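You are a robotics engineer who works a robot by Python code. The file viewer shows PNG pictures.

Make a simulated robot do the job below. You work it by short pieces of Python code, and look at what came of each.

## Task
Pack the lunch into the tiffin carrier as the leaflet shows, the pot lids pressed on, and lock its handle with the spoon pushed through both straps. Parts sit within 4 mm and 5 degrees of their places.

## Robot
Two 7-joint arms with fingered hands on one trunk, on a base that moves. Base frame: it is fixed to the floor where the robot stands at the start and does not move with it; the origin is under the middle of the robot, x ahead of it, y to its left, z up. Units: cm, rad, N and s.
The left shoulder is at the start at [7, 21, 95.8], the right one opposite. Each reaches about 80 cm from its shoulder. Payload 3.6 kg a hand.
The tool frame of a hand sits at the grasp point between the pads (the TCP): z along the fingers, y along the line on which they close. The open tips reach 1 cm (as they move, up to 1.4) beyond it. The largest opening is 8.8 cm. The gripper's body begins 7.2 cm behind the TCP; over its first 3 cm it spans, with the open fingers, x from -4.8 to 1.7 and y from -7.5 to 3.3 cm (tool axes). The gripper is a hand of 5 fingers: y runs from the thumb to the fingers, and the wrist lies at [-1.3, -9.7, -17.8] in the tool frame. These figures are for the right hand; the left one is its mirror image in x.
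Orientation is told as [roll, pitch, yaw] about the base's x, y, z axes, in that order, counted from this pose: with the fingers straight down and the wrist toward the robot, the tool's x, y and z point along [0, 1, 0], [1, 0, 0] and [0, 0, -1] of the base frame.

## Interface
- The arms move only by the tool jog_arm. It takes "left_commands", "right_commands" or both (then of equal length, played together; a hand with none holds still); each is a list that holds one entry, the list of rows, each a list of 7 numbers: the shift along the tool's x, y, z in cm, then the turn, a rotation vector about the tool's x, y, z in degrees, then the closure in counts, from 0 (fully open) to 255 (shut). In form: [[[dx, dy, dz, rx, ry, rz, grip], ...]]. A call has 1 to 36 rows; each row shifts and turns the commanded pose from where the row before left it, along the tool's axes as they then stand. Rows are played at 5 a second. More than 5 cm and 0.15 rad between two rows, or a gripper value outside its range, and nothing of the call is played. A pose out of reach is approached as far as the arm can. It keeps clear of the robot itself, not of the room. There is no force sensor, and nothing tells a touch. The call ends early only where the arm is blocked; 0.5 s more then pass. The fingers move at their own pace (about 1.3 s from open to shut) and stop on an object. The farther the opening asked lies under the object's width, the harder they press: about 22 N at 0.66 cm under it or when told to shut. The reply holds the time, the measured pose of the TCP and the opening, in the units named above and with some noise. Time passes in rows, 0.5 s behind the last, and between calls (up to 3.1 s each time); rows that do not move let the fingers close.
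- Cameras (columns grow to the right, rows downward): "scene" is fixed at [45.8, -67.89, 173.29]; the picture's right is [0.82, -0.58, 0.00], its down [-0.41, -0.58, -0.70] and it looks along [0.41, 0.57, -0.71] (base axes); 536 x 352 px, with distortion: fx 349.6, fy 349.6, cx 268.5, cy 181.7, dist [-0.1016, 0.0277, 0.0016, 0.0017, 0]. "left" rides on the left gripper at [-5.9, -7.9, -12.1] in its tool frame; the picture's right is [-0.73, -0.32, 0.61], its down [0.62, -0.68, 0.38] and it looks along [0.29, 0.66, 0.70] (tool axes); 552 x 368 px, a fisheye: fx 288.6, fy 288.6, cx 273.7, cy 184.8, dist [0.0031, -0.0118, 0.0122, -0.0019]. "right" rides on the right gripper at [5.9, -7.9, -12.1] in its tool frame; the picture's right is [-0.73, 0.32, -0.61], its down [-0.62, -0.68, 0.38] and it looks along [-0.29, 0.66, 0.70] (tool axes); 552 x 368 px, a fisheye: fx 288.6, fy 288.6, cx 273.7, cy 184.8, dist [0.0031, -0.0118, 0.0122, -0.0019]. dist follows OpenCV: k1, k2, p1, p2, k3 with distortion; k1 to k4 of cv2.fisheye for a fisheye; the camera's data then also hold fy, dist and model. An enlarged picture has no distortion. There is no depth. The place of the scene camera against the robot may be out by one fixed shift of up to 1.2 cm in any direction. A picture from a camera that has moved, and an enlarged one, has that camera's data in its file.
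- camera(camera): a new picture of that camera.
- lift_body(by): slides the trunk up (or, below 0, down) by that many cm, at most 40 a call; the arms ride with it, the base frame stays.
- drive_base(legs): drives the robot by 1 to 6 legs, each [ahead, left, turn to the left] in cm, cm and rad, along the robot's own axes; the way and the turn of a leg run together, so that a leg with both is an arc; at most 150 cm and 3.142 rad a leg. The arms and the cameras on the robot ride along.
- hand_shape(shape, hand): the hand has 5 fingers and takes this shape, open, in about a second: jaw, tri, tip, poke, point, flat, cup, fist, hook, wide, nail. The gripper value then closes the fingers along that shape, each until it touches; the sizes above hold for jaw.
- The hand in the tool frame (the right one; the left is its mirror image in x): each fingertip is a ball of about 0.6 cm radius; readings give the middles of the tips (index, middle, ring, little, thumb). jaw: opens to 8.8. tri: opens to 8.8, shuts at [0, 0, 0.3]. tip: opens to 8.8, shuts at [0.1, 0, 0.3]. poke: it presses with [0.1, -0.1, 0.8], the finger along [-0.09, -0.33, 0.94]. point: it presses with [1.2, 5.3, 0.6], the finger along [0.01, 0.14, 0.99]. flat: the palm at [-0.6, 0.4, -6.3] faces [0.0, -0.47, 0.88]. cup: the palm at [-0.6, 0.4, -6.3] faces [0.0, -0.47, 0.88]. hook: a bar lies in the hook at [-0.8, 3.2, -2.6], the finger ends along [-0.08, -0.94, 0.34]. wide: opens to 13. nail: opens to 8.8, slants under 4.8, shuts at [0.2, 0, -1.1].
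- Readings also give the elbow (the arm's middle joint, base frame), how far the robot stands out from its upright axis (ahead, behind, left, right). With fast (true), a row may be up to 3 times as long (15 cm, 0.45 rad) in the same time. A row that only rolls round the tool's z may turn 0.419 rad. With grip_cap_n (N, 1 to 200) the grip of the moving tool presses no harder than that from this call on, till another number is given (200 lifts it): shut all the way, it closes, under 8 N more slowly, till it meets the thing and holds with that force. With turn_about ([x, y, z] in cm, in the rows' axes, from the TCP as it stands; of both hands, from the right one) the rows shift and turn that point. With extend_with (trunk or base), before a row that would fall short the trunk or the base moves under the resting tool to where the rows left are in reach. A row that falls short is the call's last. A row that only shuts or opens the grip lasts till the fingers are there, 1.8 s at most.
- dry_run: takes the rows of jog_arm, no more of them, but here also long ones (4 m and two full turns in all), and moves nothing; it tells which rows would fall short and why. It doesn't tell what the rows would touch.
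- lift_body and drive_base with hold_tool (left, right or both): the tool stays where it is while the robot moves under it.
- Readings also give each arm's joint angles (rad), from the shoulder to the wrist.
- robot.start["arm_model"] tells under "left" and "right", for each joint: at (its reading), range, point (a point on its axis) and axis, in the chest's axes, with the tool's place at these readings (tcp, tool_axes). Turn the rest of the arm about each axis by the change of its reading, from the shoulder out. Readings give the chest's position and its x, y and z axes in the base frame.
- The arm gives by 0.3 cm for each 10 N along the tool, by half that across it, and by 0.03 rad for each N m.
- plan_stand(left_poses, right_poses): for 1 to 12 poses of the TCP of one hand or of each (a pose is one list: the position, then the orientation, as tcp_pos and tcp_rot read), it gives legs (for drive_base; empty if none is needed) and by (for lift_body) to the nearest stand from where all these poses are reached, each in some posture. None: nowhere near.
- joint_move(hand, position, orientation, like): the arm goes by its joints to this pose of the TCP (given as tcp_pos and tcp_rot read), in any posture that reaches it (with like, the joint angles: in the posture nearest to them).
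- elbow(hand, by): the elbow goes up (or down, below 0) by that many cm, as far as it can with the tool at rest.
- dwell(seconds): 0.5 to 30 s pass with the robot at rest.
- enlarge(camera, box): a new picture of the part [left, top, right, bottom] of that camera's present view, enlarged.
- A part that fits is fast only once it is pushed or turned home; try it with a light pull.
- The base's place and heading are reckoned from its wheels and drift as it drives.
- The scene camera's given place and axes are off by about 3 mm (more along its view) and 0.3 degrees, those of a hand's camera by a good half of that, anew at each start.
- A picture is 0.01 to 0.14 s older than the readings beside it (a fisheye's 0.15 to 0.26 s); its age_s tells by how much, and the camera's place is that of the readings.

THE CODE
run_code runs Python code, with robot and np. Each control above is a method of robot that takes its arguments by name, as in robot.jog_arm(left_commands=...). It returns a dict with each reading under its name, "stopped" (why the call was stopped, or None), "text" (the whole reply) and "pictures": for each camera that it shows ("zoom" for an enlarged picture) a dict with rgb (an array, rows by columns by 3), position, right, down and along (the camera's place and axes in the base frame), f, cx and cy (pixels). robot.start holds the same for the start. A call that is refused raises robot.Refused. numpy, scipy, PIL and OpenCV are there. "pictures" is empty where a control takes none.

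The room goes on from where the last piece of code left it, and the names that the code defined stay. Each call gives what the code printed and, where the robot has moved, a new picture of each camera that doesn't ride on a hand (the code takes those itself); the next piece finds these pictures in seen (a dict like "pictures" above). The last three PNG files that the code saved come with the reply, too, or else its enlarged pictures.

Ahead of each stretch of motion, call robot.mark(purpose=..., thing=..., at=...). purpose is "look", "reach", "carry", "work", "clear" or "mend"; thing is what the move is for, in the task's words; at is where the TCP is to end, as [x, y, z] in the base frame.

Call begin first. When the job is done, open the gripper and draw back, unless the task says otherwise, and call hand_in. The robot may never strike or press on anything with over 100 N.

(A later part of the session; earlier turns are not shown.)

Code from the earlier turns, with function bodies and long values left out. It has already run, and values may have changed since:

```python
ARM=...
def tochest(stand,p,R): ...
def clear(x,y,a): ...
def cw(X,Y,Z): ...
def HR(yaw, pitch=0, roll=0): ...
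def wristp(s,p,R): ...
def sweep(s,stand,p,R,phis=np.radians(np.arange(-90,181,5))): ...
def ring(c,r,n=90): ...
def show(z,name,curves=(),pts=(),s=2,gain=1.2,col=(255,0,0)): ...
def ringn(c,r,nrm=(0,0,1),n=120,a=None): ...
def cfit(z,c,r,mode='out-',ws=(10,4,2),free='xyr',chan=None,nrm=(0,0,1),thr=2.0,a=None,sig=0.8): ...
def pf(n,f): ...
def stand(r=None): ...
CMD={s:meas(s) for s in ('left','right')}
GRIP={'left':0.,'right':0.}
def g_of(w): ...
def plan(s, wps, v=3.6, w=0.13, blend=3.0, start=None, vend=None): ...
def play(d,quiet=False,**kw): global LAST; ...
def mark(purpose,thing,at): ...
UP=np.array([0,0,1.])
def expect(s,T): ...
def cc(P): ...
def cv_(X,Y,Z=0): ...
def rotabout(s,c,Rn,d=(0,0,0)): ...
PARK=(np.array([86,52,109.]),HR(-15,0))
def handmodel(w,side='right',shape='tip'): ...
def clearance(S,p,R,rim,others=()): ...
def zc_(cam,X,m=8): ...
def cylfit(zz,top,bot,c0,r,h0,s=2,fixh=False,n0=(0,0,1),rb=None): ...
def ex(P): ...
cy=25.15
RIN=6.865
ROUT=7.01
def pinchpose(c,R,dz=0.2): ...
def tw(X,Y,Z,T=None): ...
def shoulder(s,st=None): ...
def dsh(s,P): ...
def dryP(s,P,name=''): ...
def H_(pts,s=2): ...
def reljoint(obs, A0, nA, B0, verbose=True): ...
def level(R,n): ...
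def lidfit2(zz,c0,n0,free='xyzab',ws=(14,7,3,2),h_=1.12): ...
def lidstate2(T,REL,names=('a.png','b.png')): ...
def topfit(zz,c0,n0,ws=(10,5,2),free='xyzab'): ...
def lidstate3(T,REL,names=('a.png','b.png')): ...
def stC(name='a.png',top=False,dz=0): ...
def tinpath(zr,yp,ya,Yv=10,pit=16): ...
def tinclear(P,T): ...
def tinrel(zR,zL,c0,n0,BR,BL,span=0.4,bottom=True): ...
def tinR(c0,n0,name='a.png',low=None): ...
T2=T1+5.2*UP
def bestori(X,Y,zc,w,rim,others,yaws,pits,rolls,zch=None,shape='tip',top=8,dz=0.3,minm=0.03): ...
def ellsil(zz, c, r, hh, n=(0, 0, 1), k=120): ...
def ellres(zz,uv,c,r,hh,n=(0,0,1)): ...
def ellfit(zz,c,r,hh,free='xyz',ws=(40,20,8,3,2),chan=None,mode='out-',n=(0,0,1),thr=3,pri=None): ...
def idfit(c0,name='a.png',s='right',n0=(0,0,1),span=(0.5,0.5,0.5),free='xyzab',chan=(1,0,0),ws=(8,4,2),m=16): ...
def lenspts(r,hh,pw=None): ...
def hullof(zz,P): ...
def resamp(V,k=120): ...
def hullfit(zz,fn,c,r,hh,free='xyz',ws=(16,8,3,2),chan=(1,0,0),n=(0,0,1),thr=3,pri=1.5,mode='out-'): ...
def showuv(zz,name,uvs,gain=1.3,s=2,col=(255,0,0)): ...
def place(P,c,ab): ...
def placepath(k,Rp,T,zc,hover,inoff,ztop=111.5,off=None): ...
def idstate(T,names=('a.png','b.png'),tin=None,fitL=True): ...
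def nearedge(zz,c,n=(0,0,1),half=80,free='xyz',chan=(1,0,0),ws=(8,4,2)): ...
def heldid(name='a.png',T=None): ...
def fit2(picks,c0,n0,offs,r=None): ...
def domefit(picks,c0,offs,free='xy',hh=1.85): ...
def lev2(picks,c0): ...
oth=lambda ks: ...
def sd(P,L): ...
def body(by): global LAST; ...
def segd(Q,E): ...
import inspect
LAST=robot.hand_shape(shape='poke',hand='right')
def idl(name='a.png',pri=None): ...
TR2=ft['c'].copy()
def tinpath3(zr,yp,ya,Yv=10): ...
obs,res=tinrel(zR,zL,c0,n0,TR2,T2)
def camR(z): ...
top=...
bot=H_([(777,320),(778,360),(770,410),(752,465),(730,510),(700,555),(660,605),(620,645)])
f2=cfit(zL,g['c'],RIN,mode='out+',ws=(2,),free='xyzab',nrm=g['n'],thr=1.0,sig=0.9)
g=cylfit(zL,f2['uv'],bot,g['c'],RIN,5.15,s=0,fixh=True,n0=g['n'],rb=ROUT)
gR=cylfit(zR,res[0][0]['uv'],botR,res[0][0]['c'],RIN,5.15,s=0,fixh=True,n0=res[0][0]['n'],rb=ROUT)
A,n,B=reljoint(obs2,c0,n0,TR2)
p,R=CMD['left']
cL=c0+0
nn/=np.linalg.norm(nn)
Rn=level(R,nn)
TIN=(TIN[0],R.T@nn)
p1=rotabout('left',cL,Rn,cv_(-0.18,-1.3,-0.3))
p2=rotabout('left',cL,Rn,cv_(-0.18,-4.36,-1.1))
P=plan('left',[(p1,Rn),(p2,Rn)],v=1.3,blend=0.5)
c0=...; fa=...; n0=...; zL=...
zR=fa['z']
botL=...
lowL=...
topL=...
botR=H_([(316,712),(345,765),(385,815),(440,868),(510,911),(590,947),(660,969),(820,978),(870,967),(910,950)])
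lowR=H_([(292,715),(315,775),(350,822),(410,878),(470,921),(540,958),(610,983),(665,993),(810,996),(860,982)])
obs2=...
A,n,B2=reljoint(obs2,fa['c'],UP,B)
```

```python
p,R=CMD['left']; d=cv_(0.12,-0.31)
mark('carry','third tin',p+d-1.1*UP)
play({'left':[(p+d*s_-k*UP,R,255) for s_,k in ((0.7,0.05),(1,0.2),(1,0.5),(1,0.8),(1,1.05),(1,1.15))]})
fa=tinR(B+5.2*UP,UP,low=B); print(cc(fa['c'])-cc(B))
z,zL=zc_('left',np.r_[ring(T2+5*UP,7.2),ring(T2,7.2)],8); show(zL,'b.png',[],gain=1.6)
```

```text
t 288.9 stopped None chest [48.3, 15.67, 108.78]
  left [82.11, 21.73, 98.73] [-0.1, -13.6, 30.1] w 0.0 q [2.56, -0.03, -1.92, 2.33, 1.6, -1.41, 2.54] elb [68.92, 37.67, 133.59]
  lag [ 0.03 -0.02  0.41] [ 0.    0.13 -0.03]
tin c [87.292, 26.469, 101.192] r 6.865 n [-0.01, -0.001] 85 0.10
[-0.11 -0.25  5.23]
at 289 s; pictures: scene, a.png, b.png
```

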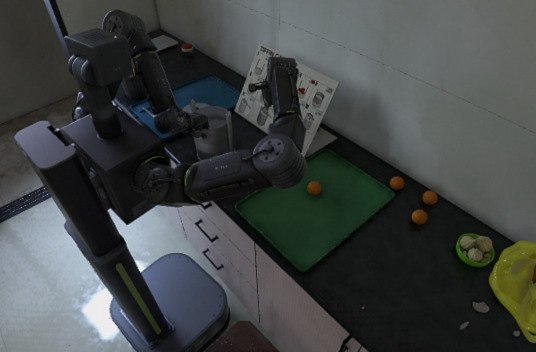

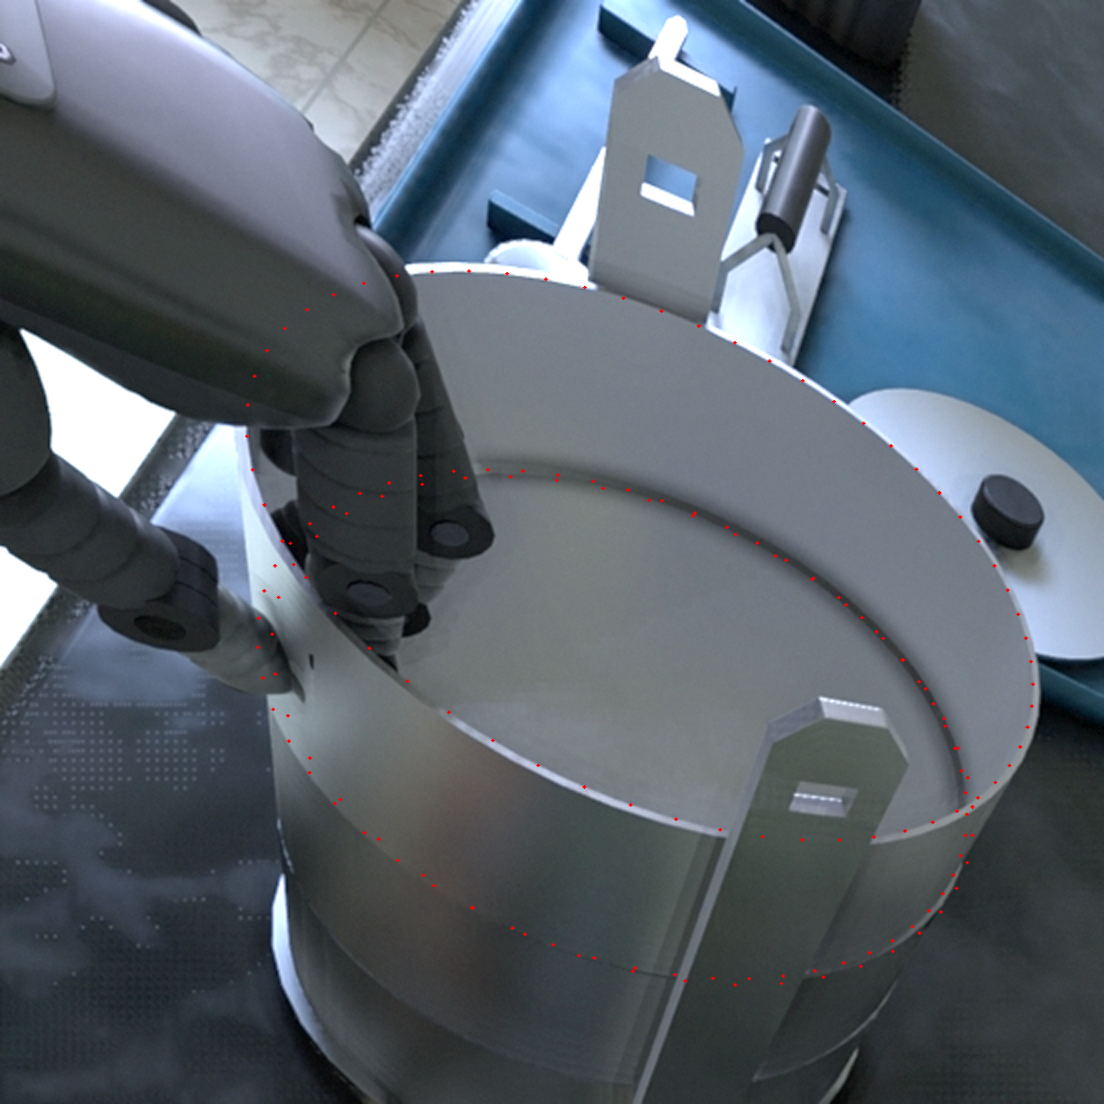

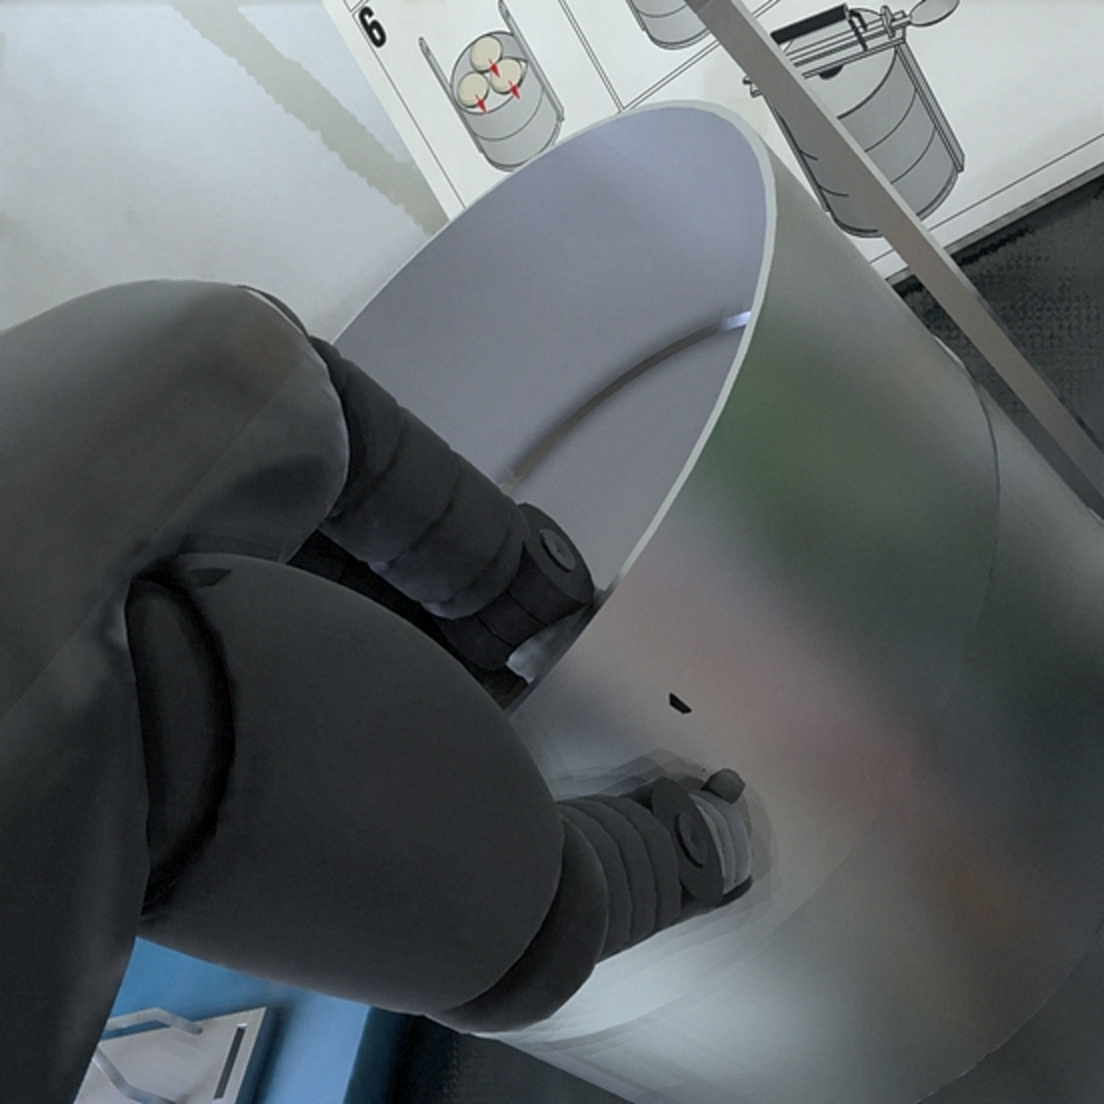

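```python
p,R=CMD['left']
mark('clear','third tin',PARK[0])
play({'left':[(p+0.1*UP,R,255),(p+0.1*UP,R,g_of(2.4))]})
fa=tinR(B+5.2*UP,UP,low=B); print(cc(fa['c'])-cc(B))
z,zL=zc_('left',np.r_[ring(T2+5*UP,7.2),ring(T2,7.2)],8); show(zL,'b.png',[],gain=1.6)
```

```text
t 290.4 stopped None chest [48.3, 15.67, 108.77]
  left [82.09, 21.78, 98.74] [0.0, -13.7, 30.3] w 2.47 q [2.55, -0.04, -1.92, 2.34, 1.6, -1.41, 2.54] elb [68.92, 37.67, 133.59]
  lag [0.01 0.03 0.32] [0.15 0.09 0.11]
tin c [87.359, 26.447, 101.147] r 6.865 n [-0.004, 0.005] 91 0.14
[-0.06 -0.2   5.18]
at 290 s; pictures: scene, a.png, b.png
```

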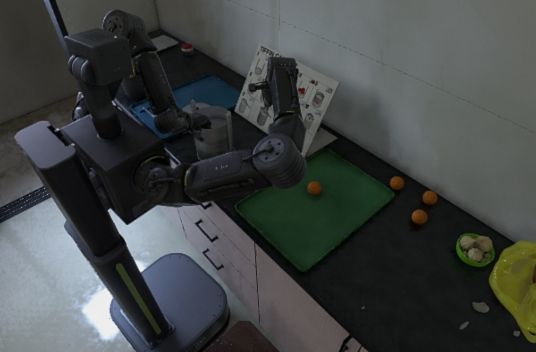

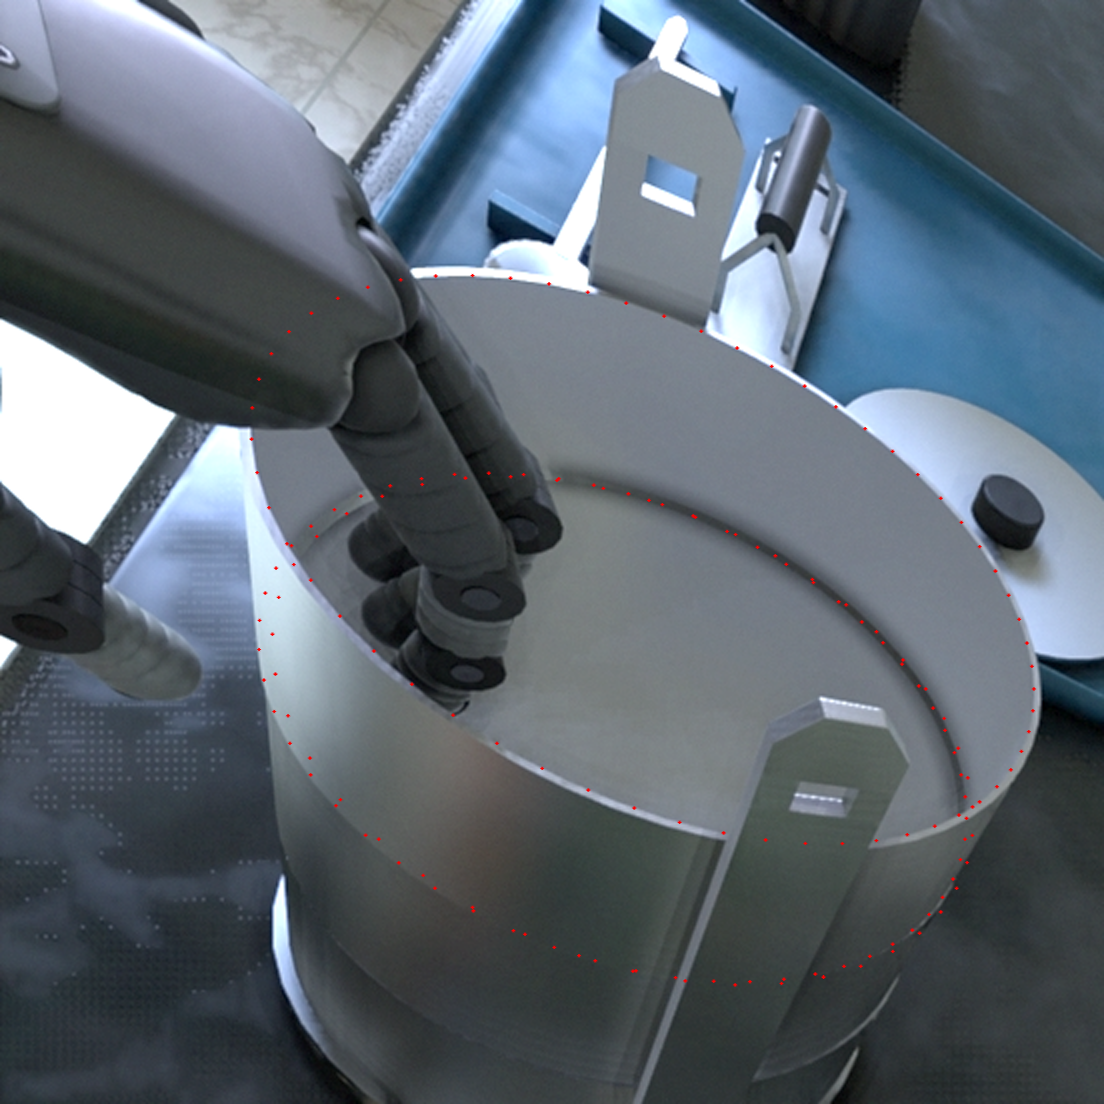

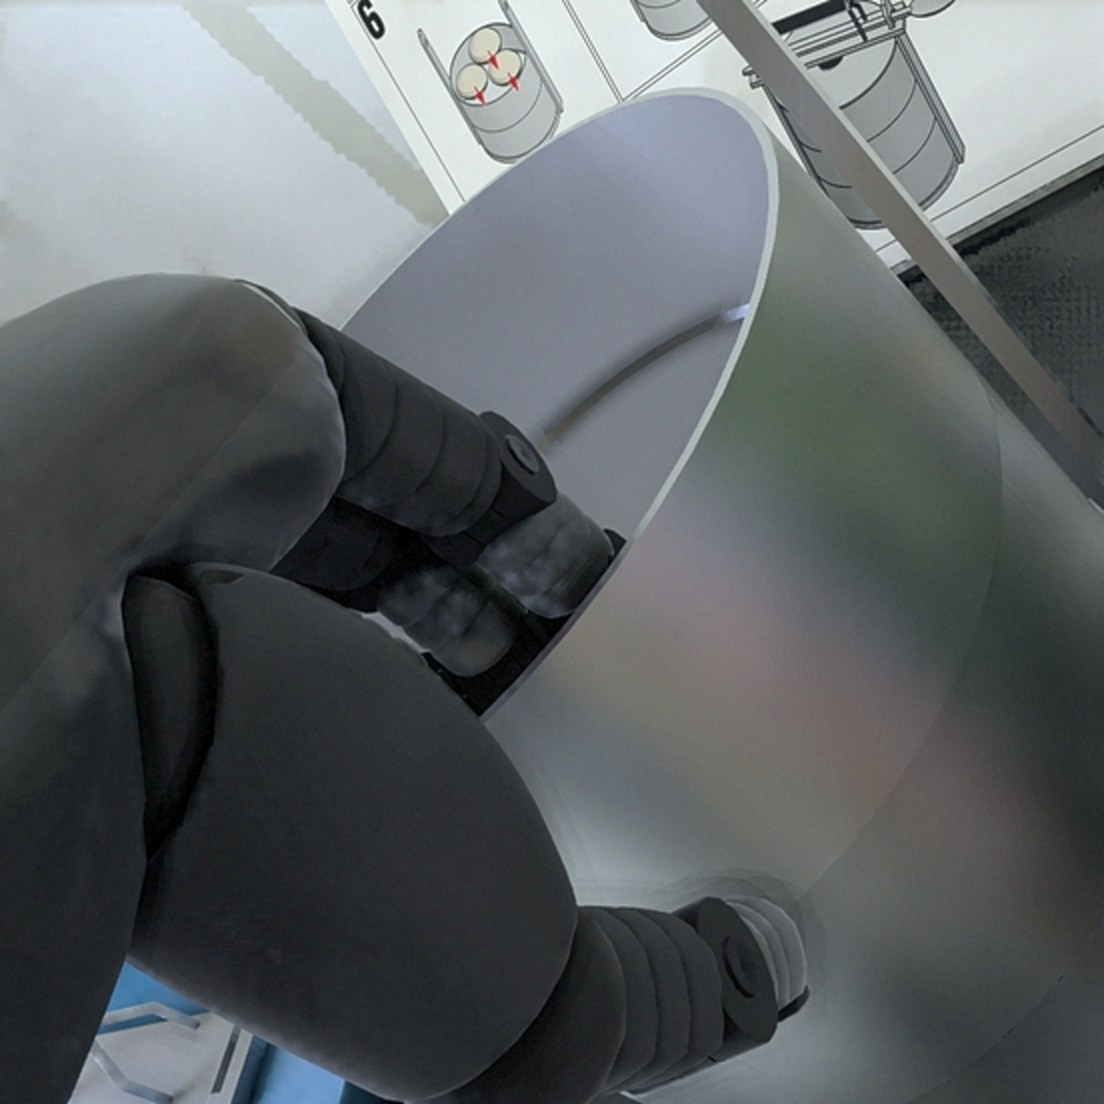

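```python
TR3=fa['c'].copy(); T3=np.array([87.33,26.36,101.3])
st=stand(); print(st)
z,zl8=zc_('right',np.array([[107.4,45.4,85.2],[111.6,3.6,85.2],[126.2,4.2,111],[122,46,111]]),4); show(zl8,'a.png',gain=1.0)
```

```text
[48.3, 15.67, np.float64(0.20043530260052003), 108.77]
at 290 s; pictures: a.png
```

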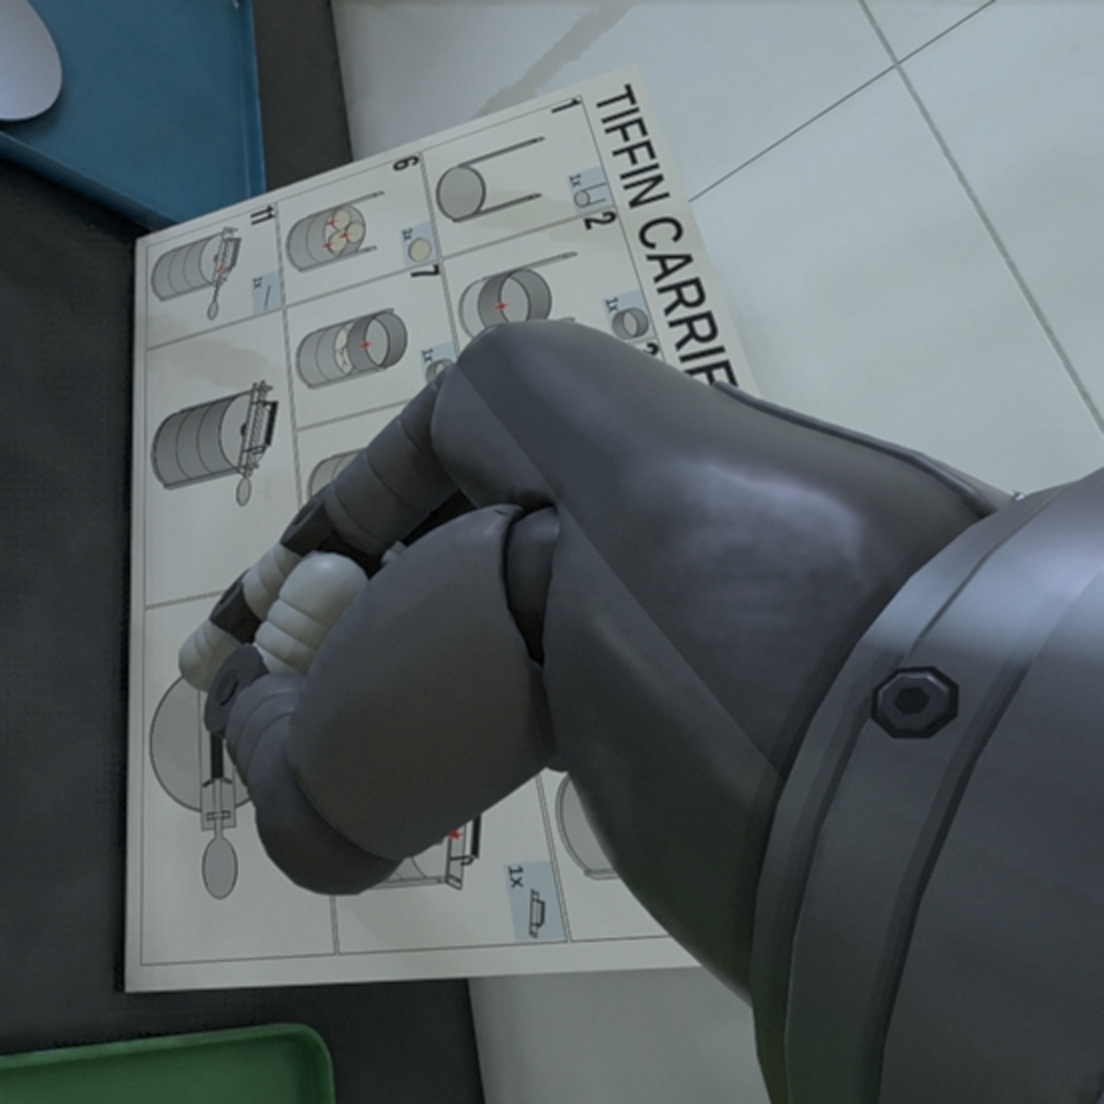

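```python
RB=2.3; RR=4.15; ZB3=T3[2]-4.9+1.96
ANG=[90,162,234,306,18]; BP3={a:(RR*np.cos(np.radians(a)),RR*np.sin(np.radians(a))) for a in ANG}
BALL=[np.array([77.46,7.66,87.13]),np.array([103.4,-11.4,87.55]),np.array([128.1,-26.0,87.13]),np.array([131.78,-37.09,87.13]),np.array([122.2,-40.1,87.13])]
def clr3(S,p,R,nb):
    c=clearance(S,p,R,T3[2]); P=p+S[:,:3]@R.T
    o=min([(np.linalg.norm(P-tw(*BP3[a],ZB3,T3),axis=1)-S[:,3]).min()-RB for a in nb]+[9])
    fl=(P[:,2]-S[:,3]).min()-(T3[2]-4.9)
    return c['strap'][0],c['wall'][0],o,fl
def armm(s,stn,p,R,post=('B-',)):
    o=[a for a in sweep(s,stn,p,R,np.radians(np.arange(-45,166,15))) if a[1] in post]
    return max([a[2] for a in o]+[0])
def placeopts(s,a,nb,shape='tri',w=5.2,yaws=range(-100,111,10),pits=(-10,0,10,20,30),rolls=range(-30,41,10),mn=0.15):
    S=handmodel(w,s,shape); out=[]
    for yw in yaws:
        for pt in pits:
            for rl in rolls:
                R=HR(cy+yw,pt,rl); p=pinchpose(tw(*BP3[a],ZB3,T3),R,0.0); c=clr3(S,p,R,nb)
                m=min(c[0]-0.5,c[1],c[2],c[3])
                if m>mn: out.append((m,yw,pt,rl,p,R))
    return out
import time; t0=time.time()
OPT={}
for s,a in [('left',90),('left',306),('right',90),('right',162),('right',234),('right',306),('right',18)]:
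    OPT[s,a]=placeopts(s,a,[]); print(s,a,len(OPT[s,a]),time.time()-t0)
```

```text
left 90 8 0.5057058334350586
left 306 19 1.0125095844268799
right 90 9 1.5185554027557373
right 162 12 2.02286958694458
right 234 15 2.5250024795532227
right 306 17 3.0272018909454346
right 18 12 3.530724287033081
at 290 s; pictures: none, as the robot has not moved
```

```python
for (s,a),L in OPT.items():
    print(s,a)
    for m,yw,pt,rl,p,R in sorted(L,key=lambda x:-x[0])[:12]:
        print('   %.2f yaw%+d p%d r%d'%(m,yw,pt,rl),[round(float(armm(s,st[:3]+[zc],p,R)),2) for zc in (102,108.8,114,120)], np.round(clr3(handmodel(5.2,s,'tri'),p,R,[]),2))
```

```text
left 90
   0.46 yaw+100 p-10 r10 [0.0, 0.0, 0.0, 0.02] [2.81 0.46 9.   0.47]
   0.35 yaw+100 p-10 r20 [0.0, 0.0, 0.03, 0.13] [1.89 0.48 9.   0.35]
   0.28 yaw+90 p-10 r20 [0.0, 0.0, 0.08, 0.18] [2.48 0.28 9.   0.35]
   0.25 yaw+90 p0 r40 [0.0, 0.0, 0.04, 0.0] [0.75 0.33 9.   0.61]
   0.24 yaw+90 p-10 r30 [0.0, 0.1, 0.15, 0.14] [1.89 0.32 9.   0.24]
   0.24 yaw+100 p-10 r30 [0.0, 0.08, 0.12, 0.09] [0.91 0.46 9.   0.24]
   0.21 yaw+90 p0 r10 [0.0, 0.0, 0.02, 0.0] [1.33 0.21 9.   1.02]
   0.17 yaw-90 p0 r-30 [0.3, 0.22, 0.2, 0.22] [0.67 0.25 9.   0.89]
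left 306
   0.48 yaw-50 p0 r10 [0.28, 0.19, 0.16, 0.17] [1.26 0.48 9.   1.02]
   0.47 yaw-40 p-10 r10 [0.39, 0.29, 0.25, 0.25] [1.41 0.63 9.   0.47]
   0.44 yaw-50 p-10 r10 [0.42, 0.32, 0.29, 0.29] [0.94 0.52 9.   0.47]
   0.43 yaw-60 p10 r10 [0.2, 0.13, 0.11, 0.14] [1.13 0.43 9.   0.61]
   0.42 yaw-50 p0 r20 [0.29, 0.21, 0.19, 0.21] [0.92 0.78 9.   0.9 ]
   0.42 yaw-40 p-10 r0 [0.41, 0.31, 0.27, 0.27] [1.07 0.42 9.   0.61]
   0.35 yaw-50 p-10 r20 [0.42, 0.33, 0.3, 0.31] [1.25 0.86 9.   0.35]
   0.35 yaw-40 p-10 r20 [0.36, 0.28, 0.25, 0.25] [1.74 0.63 9.   0.35]
   0.35 yaw-60 p0 r10 [0.32, 0.24, 0.21, 0.22] [0.99 0.35 9.   1.02]
   0.33 yaw-60 p0 r20 [0.36, 0.28, 0.26, 0.28] [0.83 0.48 9.   0.9 ]
   0.31 yaw-60 p-10 r20 [0.48, 0.39, 0.36, 0.37] [0.81 0.36 9.   0.35]
   0.30 yaw+110 p-10 r-30 [0.0, 0.0, 0.0, 0.03] [1.25 0.3  9.   0.34]
right 90
   0.36 yaw-100 p-10 r-10 [0.0, 0.12, 0.08, 0.01] [2.68 0.36 9.   0.47]
   0.35 yaw-90 p-10 r-20 [0.15, 0.11, 0.0, 0.0] [2.3  0.43 9.   0.35]
   0.35 yaw-100 p-10 r-20 [0.05, 0.02, 0.0, 0.01] [1.75 0.35 9.   0.35]
   0.31 yaw-90 p0 r-10 [0.0, 0.04, 0.02, 0.05] [1.27 0.31 9.   1.02]
   0.27 yaw+100 p-10 r40 [0.46, 0.39, 0.38, 0.4] [1.12 0.44 9.   0.27]
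   0.24 yaw-100 p-10 r-30 [0.0, 0.04, 0.11, 0.1] [0.74 0.32 9.   0.24]
   0.24 yaw-90 p-10 r-30 [0.01, 0.0, 0.09, 0.15] [1.73 0.45 9.   0.24]
   0.20 yaw+90 p-10 r40 [0.43, 0.35, 0.34, 0.36] [1.91 0.2  9.   0.27]
   0.16 yaw+90 p0 r30 [0.51, 0.44, 0.42, 0.44] [0.8  0.16 9.   0.89]
right 162
   0.44 yaw-30 p-10 r-10 [0.35, 0.41, 0.35, 0.4] [0.96 0.44 9.   0.47]
   0.42 yaw-20 p10 r-30 [0.21, 0.16, 0.13, 0.1] [1.44 0.42 9.   0.63]
   0.39 yaw-30 p0 r-30 [0.31, 0.25, 0.15, 0.14] [0.9  0.39 9.   0.79]
   0.39 yaw-20 p0 r-30 [0.3, 0.23, 0.22, 0.25] [1.43 0.39 9.   0.79]
   0.38 yaw-20 p0 r-20 [0.4, 0.32, 0.3, 0.31] [1.46 0.38 9.   0.9 ]
   0.35 yaw-30 p-10 r-20 [0.36, 0.42, 0.39, 0.33] [0.93 0.42 9.   0.35]
   0.35 yaw-20 p-10 r-20 [0.48, 0.41, 0.38, 0.39] [1.46 0.37 9.   0.35]
   0.30 yaw-20 p0 r-10 [0.33, 0.42, 0.35, 0.33] [1.49 0.3  9.   1.02]
   0.24 yaw-30 p-10 r-30 [0.38, 0.31, 0.29, 0.23] [0.91 0.4  9.   0.24]
   0.24 yaw-20 p-10 r-30 [0.39, 0.32, 0.3, 0.32] [1.43 0.4  9.   0.24]
   0.23 yaw-20 p10 r-20 [0.31, 0.24, 0.23, 0.19] [1.47 0.23 9.   0.62]
   0.19 yaw-30 p0 r-20 [0.32, 0.35, 0.3, 0.2] [0.93 0.19 9.   0.9 ]
right 234
   0.56 yaw+50 p0 r-20 [0.5, 0.43, 0.41, 0.42] [1.06 0.63 9.   0.9 ]
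   0.51 yaw+50 p0 r-10 [0.44, 0.36, 0.33, 0.34] [1.01 0.53 9.   1.02]
   0.47 yaw+40 p-10 r-10 [0.52, 0.43, 0.39, 0.39] [1.16 0.62 9.   0.47]
   0.35 yaw+40 p-10 r-20 [0.54, 0.46, 0.43, 0.44] [1.49 0.61 9.   0.35]
   0.35 yaw+50 p-10 r-20 [0.43, 0.53, 0.5, 0.51] [0.99 0.61 9.   0.35]
   0.32 yaw+40 p-10 r0 [0.45, 0.39, 0.35, 0.35] [0.82 0.4  9.   0.61]
   0.31 yaw+40 p0 r-20 [0.42, 0.35, 0.33, 0.34] [1.36 0.31 9.   0.9 ]
   0.27 yaw+60 p10 r-10 [0.41, 0.34, 0.33, 0.35] [1.22 0.27 9.   0.61]
   0.25 yaw+60 p0 r-20 [0.53, 0.51, 0.49, 0.51] [0.91 0.25 9.   0.9 ]
   0.24 yaw+60 p-10 r-30 [0.34, 0.46, 0.54, 0.63] [0.8  0.27 9.   0.24]
   0.24 yaw+30 p-10 r-20 [0.48, 0.4, 0.37, 0.37] [1.96 0.24 9.   0.35]
   0.23 yaw+30 p-10 r-10 [0.48, 0.39, 0.35, 0.35] [1.71 0.23 9.   0.47]
right 306
   0.45 yaw-40 p0 r30 [0.0, 0.0, 0.03, 0.0] [1.68 0.45 9.   0.89]
   0.45 yaw+110 p-10 r-10 [0.09, 0.24, 0.34, 0.44] [0.95 0.54 9.   0.47]
   0.44 yaw-50 p0 r30 [0.0, 0.0, 0.01, 0.0] [1.27 0.44 9.   0.89]
   0.35 yaw+110 p-10 r-20 [0.0, 0.09, 0.18, 0.28] [1.1  0.54 9.   0.35]
   0.34 yaw-60 p0 r30 [0.0, 0.0, 0.0, 0.0] [0.95 0.34 9.   0.89]
   0.33 yaw+110 p-10 r0 [0.24, 0.37, 0.47, 0.45] [0.94 0.33 9.   0.61]
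   0.27 yaw-60 p-10 r40 [0.0, 0.0, 0.0, 0.0] [1.03 0.39 9.   0.27]
   0.26 yaw-30 p-10 r30 [0.0, 0.14, 0.1, 0.13] [1.3  0.26 9.   0.34]
   0.24 yaw-30 p-10 r40 [0.0, 0.0, 0.02, 0.0] [0.94 0.24 9.   0.27]
   0.24 yaw+110 p-10 r-30 [0.0, 0.0, 0.03, 0.11] [1.25 0.52 9.   0.24]
   0.24 yaw-40 p-10 r40 [0.0, 0.0, 0.0, 0.0] [0.74 0.59 9.   0.27]
   0.23 yaw-40 p-10 r30 [0.0, 0.06, 0.08, 0.08] [1.32 0.23 9.   0.34]
right 18
   0.61 yaw+30 p0 r40 [0.3, 0.24, 0.23, 0.21] [1.12 0.61 9.   0.82]
   0.50 yaw+20 p10 r40 [0.2, 0.22, 0.15, 0.05] [1.48 0.5  9.   0.65]
   0.43 yaw+20 p0 r40 [0.24, 0.27, 0.23, 0.2] [1.65 0.43 9.   0.82]
   0.43 yaw+20 p10 r30 [0.26, 0.19, 0.19, 0.19] [0.93 0.44 9.   0.63]
   0.42 yaw+30 p0 r30 [0.33, 0.25, 0.23, 0.25] [1.15 0.42 9.   0.89]
   0.31 yaw+20 p0 r30 [0.3, 0.31, 0.29, 0.22] [1.49 0.31 9.   0.89]
   0.27 yaw+20 p-10 r40 [0.24, 0.28, 0.3, 0.22] [1.65 0.43 9.   0.27]
   0.27 yaw+30 p-10 r40 [0.32, 0.35, 0.33, 0.24] [1.13 0.63 9.   0.27]
   0.21 yaw+40 p-10 r30 [0.4, 0.33, 0.3, 0.31] [0.71 0.25 9.   0.34]
   0.20 yaw+30 p10 r40 [0.19, 0.14, 0.14, 0.1] [1.16 0.2  9.   0.65]
   0.19 yaw+40 p-10 r40 [0.29, 0.28, 0.26, 0.26] [0.69 0.25 9.   0.27]
   0.17 yaw+40 p0 r40 [0.24, 0.18, 0.17, 0.18] [0.67 0.22 9.   0.82]
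at 290 s; pictures: none, as the robot has not moved
```

```python
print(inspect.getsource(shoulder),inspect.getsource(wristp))
ST2=[st[0]+3.9,st[1]-3.2,0.2]
def pickbest(s,b,pt,rl,stn,zs=(92,96,100,104,108.8,114),yaws=range(-100,111,10),need=0.08):
    best=None
    for zc in zs:
        for yw in yaws:
            R=HR(yw,pt,rl); p=b.copy()
            pc,Rc=tochest(list(stn[:3])+[zc],p,R); A=ARM[s]; d=np.linalg.norm(pc+Rc@(A['R'].T@(A['pt'][5]-A['tcp']))-A['pt'][1])
            if d>60 or (best is not None and d>=best[0]): continue
            m=armm(s,list(stn[:3])+[zc],p,R,('B-','B+','A-','A+'))
            if m>need: best=(round(d,1),yw,zc,round(float(m),2))
    return best
print(ARM['right']['ds'].max())
for pt,rl in [(0,-10),(0,-20),(0,-30),(10,-10),(10,-20),(10,-30),(0,30),(0,40),(10,30),(10,40),(-10,40),(-10,30),(20,0),(30,0)]:
    print(pt,rl,[ [pickbest('right',BALL[i],pt,rl,stn) for i in (2,3,4)] for stn in (st,ST2)])
```

```text
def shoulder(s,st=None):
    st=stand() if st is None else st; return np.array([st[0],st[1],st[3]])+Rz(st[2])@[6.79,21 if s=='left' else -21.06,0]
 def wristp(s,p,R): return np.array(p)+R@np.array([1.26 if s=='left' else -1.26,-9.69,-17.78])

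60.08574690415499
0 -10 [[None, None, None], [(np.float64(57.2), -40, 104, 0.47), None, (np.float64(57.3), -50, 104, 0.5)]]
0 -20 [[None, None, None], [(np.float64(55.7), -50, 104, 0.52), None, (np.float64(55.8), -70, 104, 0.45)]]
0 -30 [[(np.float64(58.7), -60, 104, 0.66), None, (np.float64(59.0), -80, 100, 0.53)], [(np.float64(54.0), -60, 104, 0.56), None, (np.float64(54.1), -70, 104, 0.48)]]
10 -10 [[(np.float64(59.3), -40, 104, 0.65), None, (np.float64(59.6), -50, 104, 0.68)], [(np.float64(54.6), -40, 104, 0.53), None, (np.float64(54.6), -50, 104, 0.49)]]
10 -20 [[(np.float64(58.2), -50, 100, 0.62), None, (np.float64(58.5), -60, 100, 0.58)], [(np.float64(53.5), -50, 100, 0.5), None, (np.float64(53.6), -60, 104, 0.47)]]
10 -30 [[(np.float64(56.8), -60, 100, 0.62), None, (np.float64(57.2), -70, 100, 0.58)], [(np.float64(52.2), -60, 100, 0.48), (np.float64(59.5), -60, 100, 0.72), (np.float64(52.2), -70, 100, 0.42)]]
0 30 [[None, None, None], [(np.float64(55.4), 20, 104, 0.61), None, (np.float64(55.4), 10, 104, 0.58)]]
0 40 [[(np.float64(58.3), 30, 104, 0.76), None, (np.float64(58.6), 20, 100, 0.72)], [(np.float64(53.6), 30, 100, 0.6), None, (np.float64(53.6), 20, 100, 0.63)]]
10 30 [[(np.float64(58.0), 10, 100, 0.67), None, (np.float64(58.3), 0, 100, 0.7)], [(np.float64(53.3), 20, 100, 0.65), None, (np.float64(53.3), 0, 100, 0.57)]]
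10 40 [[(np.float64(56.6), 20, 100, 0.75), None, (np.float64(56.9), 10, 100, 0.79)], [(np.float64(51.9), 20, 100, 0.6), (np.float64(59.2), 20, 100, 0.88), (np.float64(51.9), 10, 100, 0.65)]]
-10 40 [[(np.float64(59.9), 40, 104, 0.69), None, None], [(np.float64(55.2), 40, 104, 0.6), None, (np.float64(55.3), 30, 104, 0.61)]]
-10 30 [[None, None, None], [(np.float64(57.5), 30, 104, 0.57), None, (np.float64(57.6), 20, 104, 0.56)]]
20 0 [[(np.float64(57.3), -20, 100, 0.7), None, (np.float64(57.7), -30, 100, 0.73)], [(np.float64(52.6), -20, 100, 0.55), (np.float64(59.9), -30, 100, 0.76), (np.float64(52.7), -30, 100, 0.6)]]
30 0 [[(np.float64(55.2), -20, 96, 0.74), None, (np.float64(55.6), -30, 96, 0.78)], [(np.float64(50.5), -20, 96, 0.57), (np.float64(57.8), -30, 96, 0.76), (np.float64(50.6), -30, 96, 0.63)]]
at 290 s; pictures: none, as the robot has not moved
```

```python
def nbrs(a): return [(a+72)%360,(a-72)%360]
RES={}
for s,a,ys,rs in [('left',306,range(-75,-24,5),range(0,31,5)),('right',90,range(75,116,5),range(20,51,5)),('right',162,range(-40,6,5),range(-40,-4,5)),('right',234,range(25,76,5),range(-35,1,5)),('right',18,range(0,51,5),range(20,51,5))]:
    n1,n2=nbrs(a)
    for nb in ([],[n1],[n2],[n1,n2]):
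        for shape in ('tri','tip'):
            if shape=='tip' and len(nb)<1: continue
            L=placeopts(s,a,nb,shape,5.0,ys,(-10,-5,0,5,10,15),rs,mn=-0.25); L.sort(key=lambda x:-x[0]); out=[]
            for m,yw,pt,rl,p,R in L[:40]:
                am=armm(s,(st if s=='left' else ST2+[101]),p,R)
                if am>0.12: out.append('%.2f(%+d,%d,%d)a%.2f'%(m,yw,pt,rl,am))
                if len(out)>=4: break
            print(s,a,nb,shape,*out)
```

```text
left 306 [] tri 0.70(-55,0,15)a0.23 0.69(-50,-5,15)a0.26 0.69(-45,-5,15)a0.24 0.67(-50,0,15)a0.20
left 306 [18] tri 0.05(-70,10,0)a0.13 -0.09(-65,10,5)a0.13 -0.10(-75,10,0)a0.15 -0.12(-65,5,0)a0.16
left 306 [18] tip 0.20(-60,5,0)a0.14 0.16(-55,5,5)a0.14 0.14(-55,0,0)a0.19 0.06(-70,10,0)a0.13
left 306 [234] tri 0.57(-40,-5,15)a0.22 0.56(-40,-10,5)a0.30 0.54(-45,-10,5)a0.31 0.52(-40,-5,20)a0.21
left 306 [234] tip 0.64(-40,-10,20)a0.28 0.63(-40,-10,15)a0.28 0.63(-40,-10,10)a0.29 0.60(-40,-10,5)a0.30
left 306 [18, 234] tri
left 306 [18, 234] tip -0.05(-55,0,0)a0.19 -0.08(-50,5,10)a0.13 -0.09(-55,0,5)a0.20 -0.10(-55,5,0)a0.13
right 90 [] tri 0.34(+95,-5,35)a0.47 0.30(+90,-5,50)a0.28 0.30(+105,-10,35)a0.53 0.29(+95,-10,40)a0.43
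right 90 [162] tri -0.24(+75,15,40)a0.21 -0.25(+80,5,20)a0.52 -0.25(+75,10,35)a0.30
right 90 [162] tip 0.18(+75,5,25)a0.44 0.12(+75,5,30)a0.39 0.05(+80,5,25)a0.46 0.05(+75,0,25)a0.48
right 90 [18] tri 0.30(+105,-10,35)a0.53 0.17(+105,-5,30)a0.58 0.16(+105,-10,40)a0.46 0.13(+110,-10,35)a0.55
right 90 [18] tip 0.30(+105,-10,35)a0.53 0.17(+105,-5,30)a0.58 0.16(+105,-10,40)a0.46 0.13(+110,-10,35)a0.55
right 90 [162, 18] tri
right 90 [162, 18] tip
right 162 [] tri 0.66(-25,5,-35)a0.25 0.65(-25,5,-40)a0.21 0.65(-25,0,-30)a0.34 0.64(-25,0,-35)a0.29
right 162 [234] tri 0.48(-30,-10,-10)a0.32 0.46(-30,-5,-15)a0.34 0.43(-30,-10,-15)a0.34 0.42(-30,-5,-20)a0.33
right 162 [234] tip 0.49(-30,-10,-15)a0.34 0.48(-30,-10,-10)a0.32 0.48(-30,-10,-20)a0.32 0.46(-30,-5,-15)a0.34
right 162 [90] tri -0.07(-5,15,-5)a0.33 -0.17(-5,10,-5)a0.33 -0.19(-10,15,-10)a0.33 -0.20(-10,15,-5)a0.29
right 162 [90] tip 0.13(-15,10,-10)a0.34 0.13(-15,5,-5)a0.32 0.10(-10,10,-5)a0.34 0.09(-5,15,-5)a0.33
right 162 [234, 90] tri
right 162 [234, 90] tip -0.01(-20,0,-5)a0.29 -0.07(-20,5,-5)a0.25 -0.13(-20,5,-10)a0.32 -0.14(-20,0,-10)a0.34
right 234 [] tri 0.69(+45,-5,-15)a0.49 0.67(+50,0,-15)a0.45 0.63(+40,-5,-20)a0.46 0.63(+45,-5,-20)a0.50
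right 234 [306] tri 0.59(+40,-5,-15)a0.46 0.52(+40,-5,-20)a0.46 0.51(+40,-10,-5)a0.47 0.49(+40,-10,-10)a0.48
right 234 [306] tip 0.64(+40,-10,-20)a0.53 0.63(+40,-10,-15)a0.53 0.63(+40,-10,-10)a0.48 0.59(+40,-5,-15)a0.46
right 234 [162] tri -0.04(+70,15,0)a0.33 -0.04(+70,15,-5)a0.37 -0.05(+65,15,-5)a0.33 -0.05(+65,15,0)a0.29
right 234 [162] tip 0.25(+70,15,0)a0.33 0.21(+65,10,0)a0.34 0.20(+60,10,-5)a0.34 0.20(+55,10,-10)a0.34
right 234 [306, 162] tri
right 234 [306, 162] tip -0.05(+55,0,0)a0.41 -0.08(+50,5,-10)a0.37 -0.09(+55,0,-5)a0.44 -0.10(+55,5,0)a0.35
right 18 [] tri 0.75(+25,0,50)a0.16 0.75(+25,5,50)a0.16 0.74(+25,5,45)a0.14 0.72(+25,0,45)a0.15
right 18 [90] tri -0.03(+5,15,30)a0.15 -0.09(+5,10,25)a0.15 -0.10(+0,15,30)a0.16 -0.13(+0,15,25)a0.15
right 18 [90] tip 0.25(+0,5,30)a0.17 0.24(+0,10,35)a0.15 0.24(+0,10,30)a0.16 0.23(+0,15,30)a0.16
right 18 [306] tri 0.32(+35,-10,35)a0.31 0.32(+35,-5,30)a0.28 0.30(+35,0,30)a0.29 0.27(+35,-5,35)a0.30
right 18 [306] tip 0.41(+35,-10,35)a0.31 0.32(+35,-5,30)a0.28 0.30(+35,0,30)a0.29 0.27(+35,-5,35)a0.30
right 18 [90, 306] tri
right 18 [90, 306] tip
at 290 s; pictures: none, as the robot has not moved
```

```python
S5=handmodel(5.0,'right','tri')
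for pt,rl in [(10,40),(5,45),(10,35),(15,30),(5,50),(0,50),(5,40)]:
    o=[]
    for yw in (20,25,30,35,40):
        R=HR(cy+yw,pt,rl); p=tw(*BP3[18],ZB3,T3); c=clr3(S5,p,R,[306]); o.append('%d:%s'%(yw,np.round(c[:3],2)))
    print(pt,rl,*o,pickbest('right',BALL[3],pt,rl,ST2,zs=(96,100,104),yaws=range(-10,61,10)))
for yw in range(-80,-9,10):
    R=HR(yw,0,15); print(yw,[round(float(armm('left',st,BALL[0]+dz*UP,R)),2) for dz in (0,7,18)])
```

```text
10 40 20:[ 1.48  0.55 -1.3 ] 25:[ 1.44  0.55 -1.11] 30:[ 1.2   0.22 -0.86] 35:[ 0.99 -0.1  -0.58] 40:[ 0.79 -0.41 -0.28] (np.float64(59.2), 20, 100, 0.88)
5 45 20:[ 1.66  0.55 -1.25] 25:[ 1.41  0.74 -1.11] 30:[ 1.17  0.59 -0.92] 35:[ 0.95  0.26 -0.68] 40:[ 0.74 -0.05 -0.4 ] (np.float64(59.2), 20, 100, 0.84)
10 35 20:[ 1.18  0.52 -1.06] 25:[ 1.26  0.52 -0.83] 30:[ 1.22  0.2  -0.58] 35:[ 1.   -0.12 -0.3 ] 40:[ 0.8  -0.41  0.01] (np.float64(59.9), 10, 100, 0.81)
15 30 20:[ 0.69  0.38 -1.06] 25:[ 0.76  0.06 -0.79] 30:[ 0.77 -0.25 -0.5 ] 35:[ 0.77 -0.57 -0.18] 40:[ 0.75 -0.86  0.15] (np.float64(59.6), 10, 100, 0.86)
5 50 20:[ 1.65  0.58 -1.51] 25:[ 1.4   0.75 -1.39] 30:[ 1.16  0.42 -1.21] 35:[ 0.94  0.11 -0.97] 40:[ 0.73 -0.19 -0.68] (np.float64(58.5), 30, 100, 0.94)
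0 50 20:[ 1.64  0.55 -1.2 ] 25:[ 1.39  0.75 -1.1 ] 30:[ 1.15  0.66 -0.96] 35:[ 0.93  0.47 -0.76] 40:[ 0.72  0.24 -0.52] (np.float64(59.0), 30, 100, 0.87)
5 40 20:[ 1.67  0.51 -1.04] 25:[ 1.42  0.71 -0.83] 30:[ 1.18  0.6  -0.63] 35:[ 0.96  0.27 -0.39] 40:[ 0.75 -0.04 -0.12] (np.float64(60.0), 20, 100, 0.81)
-80 [0.49, 0.48, 0.54]
-70 [0.41, 0.4, 0.5]
-60 [0.34, 0.33, 0.43]
-50 [0.28, 0.27, 0.37]
-40 [0.24, 0.22, 0.33]
-30 [0.21, 0.19, 0.3]
-20 [0.19, 0.18, 0.29]
-10 [0.2, 0.18, 0.29]
at 290 s; pictures: none, as the robot has not moved
```

```python
for pt,rl in [(10,-30),(10,-35),(10,-40),(5,-40),(5,-45),(15,-25),(15,-30),(15,-35),(0,-45),(20,-30)]:
    o=[]
    for yw in (45,50,55,60,65):
        R=HR(cy+yw,pt,rl); p=tw(*BP3[234],ZB3,T3); c=clr3(S5,p,R,[]); o.append('%d:%s a%.2f'%(yw,np.round([c[0],c[1]],2),armm('right',ST2+[100],p,R)))
    print(pt,rl,*o,'fl %.2f'%c[3],pickbest('right',BALL[3],pt,rl,ST2,zs=(96,100,104),yaws=range(-90,-29,5)))
print(LAST['robot x, y, heading'], clear(48.29,16.13,0.211), clear(52.2,12.95,0.21), clear(51.7,13.4,0.21))
```

```text
10 -30 45:[-0.54  0.31] a0.37 50:[-0.4   0.63] a0.42 55:[-0.4   0.54] a0.48 60:[-0.4   0.36] a0.53 65:[-0.4   0.19] a0.54 fl 0.65 (np.float64(59.4), -65, 100, 0.67)
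10 -35 45:[-0.88  0.39] a0.39 50:[-0.63  0.72] a0.45 55:[-0.31  0.56] a0.50 60:[-0.23  0.38] a0.56 65:[-0.4   0.21] a0.47 fl 0.66 (np.float64(58.7), -65, 100, 0.71)
10 -40 45:[-1.17  0.34] a0.41 50:[-0.87  0.42] a0.47 55:[-0.47  0.5 ] a0.53 60:[-0.18  0.4 ] a0.46 65:[-0.4   0.23] a0.38 fl 0.67 (np.float64(58.1), -70, 100, 0.71)
5 -40 45:[-0.84  0.76] a0.46 50:[-0.52  0.74] a0.51 55:[-0.22  0.55] a0.57 60:[-0.4   0.36] a0.49 65:[-0.4   0.19] a0.42 fl 0.77 (np.float64(58.7), -75, 100, 0.66)
5 -45 45:[-1.13 -0.06] a0.47 50:[-0.75  0.03] a0.53 55:[-0.16  0.11] a0.47 60:[-0.4   0.17] a0.39 65:[-0.4   0.21] a0.33 fl 0.39 (np.float64(58.0), -75, 100, 0.69)
15 -25 45:[-0.15 -0.17] a0.30 50:[-0.43  0.14] a0.35 55:[-0.4   0.47] a0.40 60:[-0.4   0.39] a0.45 65:[-0.4   0.22] a0.51 fl 0.38 (np.float64(59.2), -55, 100, 0.73)
15 -30 45:[-0.79 -0.06] a0.32 50:[-0.75  0.25] a0.38 55:[-0.51  0.58] a0.43 60:[-0.2   0.41] a0.49 65:[-0.22  0.24] a0.54 fl 0.39 (np.float64(58.6), -60, 100, 0.73)
15 -35 45:[-1.22 -0.01] a0.35 50:[-1.   0.3] a0.41 55:[-0.7  0.6] a0.46 60:[-0.32  0.42] a0.53 65:[-0.2   0.26] a0.45 fl 0.40 (np.float64(58.0), -65, 96, 0.67)
0 -45 45:[-0.83  0.3 ] a0.51 50:[-0.36  0.4 ] a0.56 55:[-0.4   0.49] a0.49 60:[-0.4   0.36] a0.42 65:[-0.4   0.19] a0.36 fl 0.22 (np.float64(58.5), -80, 100, 0.66)
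20 -30 45:[-0.73 -0.5 ] a0.28 50:[-1.14 -0.21] a0.33 55:[-0.92  0.12] a0.39 60:[-0.63  0.42] a0.45 65:[-0.27  0.3 ] a0.51 fl 0.14 (np.float64(57.8), -60, 96, 0.69)
[48.17, 16.09, 0.2] (np.float64(5.023015865209641), np.float64(4.934028709576221)) (np.float64(1.486452763401812), np.float64(1.2125594480793271)) (np.float64(1.9351443634018186), np.float64(1.7317844480793292))
at 290 s; pictures: none, as the robot has not moved
```

```python
p,R=CMD['left']
WL=[(p+4.5*UP+cv_(0,0.2),HR(cy+5,13),None,2.2),(np.r_[p[:2],110.5]+cv_(0,2.5),HR(cy+3,6)),(cw(-14,4,111),HR(12,2)),PARK]
PL=plan('left',WL,blend=[1.5,3,6])
print([ (round(float(c['strap'][0]),1),round(float(c['wall'][0]),1)) for c in [clearance(handmodel(2.4,'left','jaw'),q[0],q[1],101.3) for q in PL]])
mark('reach','farthest ball',BALL[3])
LAST=robot.hand_shape(shape='tri',hand='right'); GRIP['right']=0
PRE=(np.array([113,-22,106.]),HR(25,8,35))
PR=plan('right',[(np.array([105,-4,109.]),HR(48,3,15),g_of(6.4)),PRE],blend=8)
print(len(PL),len(PR))
if dryP('left',PL) and dryP('right',PR):
    play({'left':PL,'right':PR})
    z,zz=zc_('right',np.vstack([ring(b,4) for b in BALL[2:]]),8); show(zz,'a.png',[ring(b,2.3)[::4] for b in BALL[2:]])
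    z,zL=zc_('left',np.r_[ring(T3,7.5),ring(T3-16*UP,7.5),ring(T3+5*UP,7.5)],6); show(zL,'b.png',[ring(T3,RIN)[::3]],gain=1.3)
```

```text
[(5.1, 0.6), (5.0, 0.7), (4.9, 1.6), (5.0, 4.7), (6.5, 7.7), (5.0, 8.6), (4.2, 8.5), (4.0, 8.6), (5.3, 9.5), (7.6, 11.0), (10.3, 12.9), (12.9, 14.9), (15.1, 16.8), (16.7, 18.2), (17.3, 18.8)]
15 12
dry  every row is in reach
dry  every row is in reach
t 295.6 stopped None chest [48.24, 15.86, 108.62]
  left [86.14, 51.94, 109.05] [-0.1, 0.1, -15.0] w 2.46 q [2.58, 1.3, -2.08, 2.03, 1.83, -1.25, 0.27] elb [51.88, 67.46, 116.67]
  right [113.03, -21.85, 106.06] [-35.0, -8.0, 25.0] w 6.71 q [2.37, 1.35, -2.14, 1.72, 1.1, -1.02, 0.07] elb [72.27, -30.59, 114.07]
  lag [ 0.14 -0.06  0.05] [-0.03  0.13  0.05]
  lag [0.03 0.15 0.06] [ 0.03  0.05 -0.01]
at 296 s; pictures: scene, a.png, b.png
```

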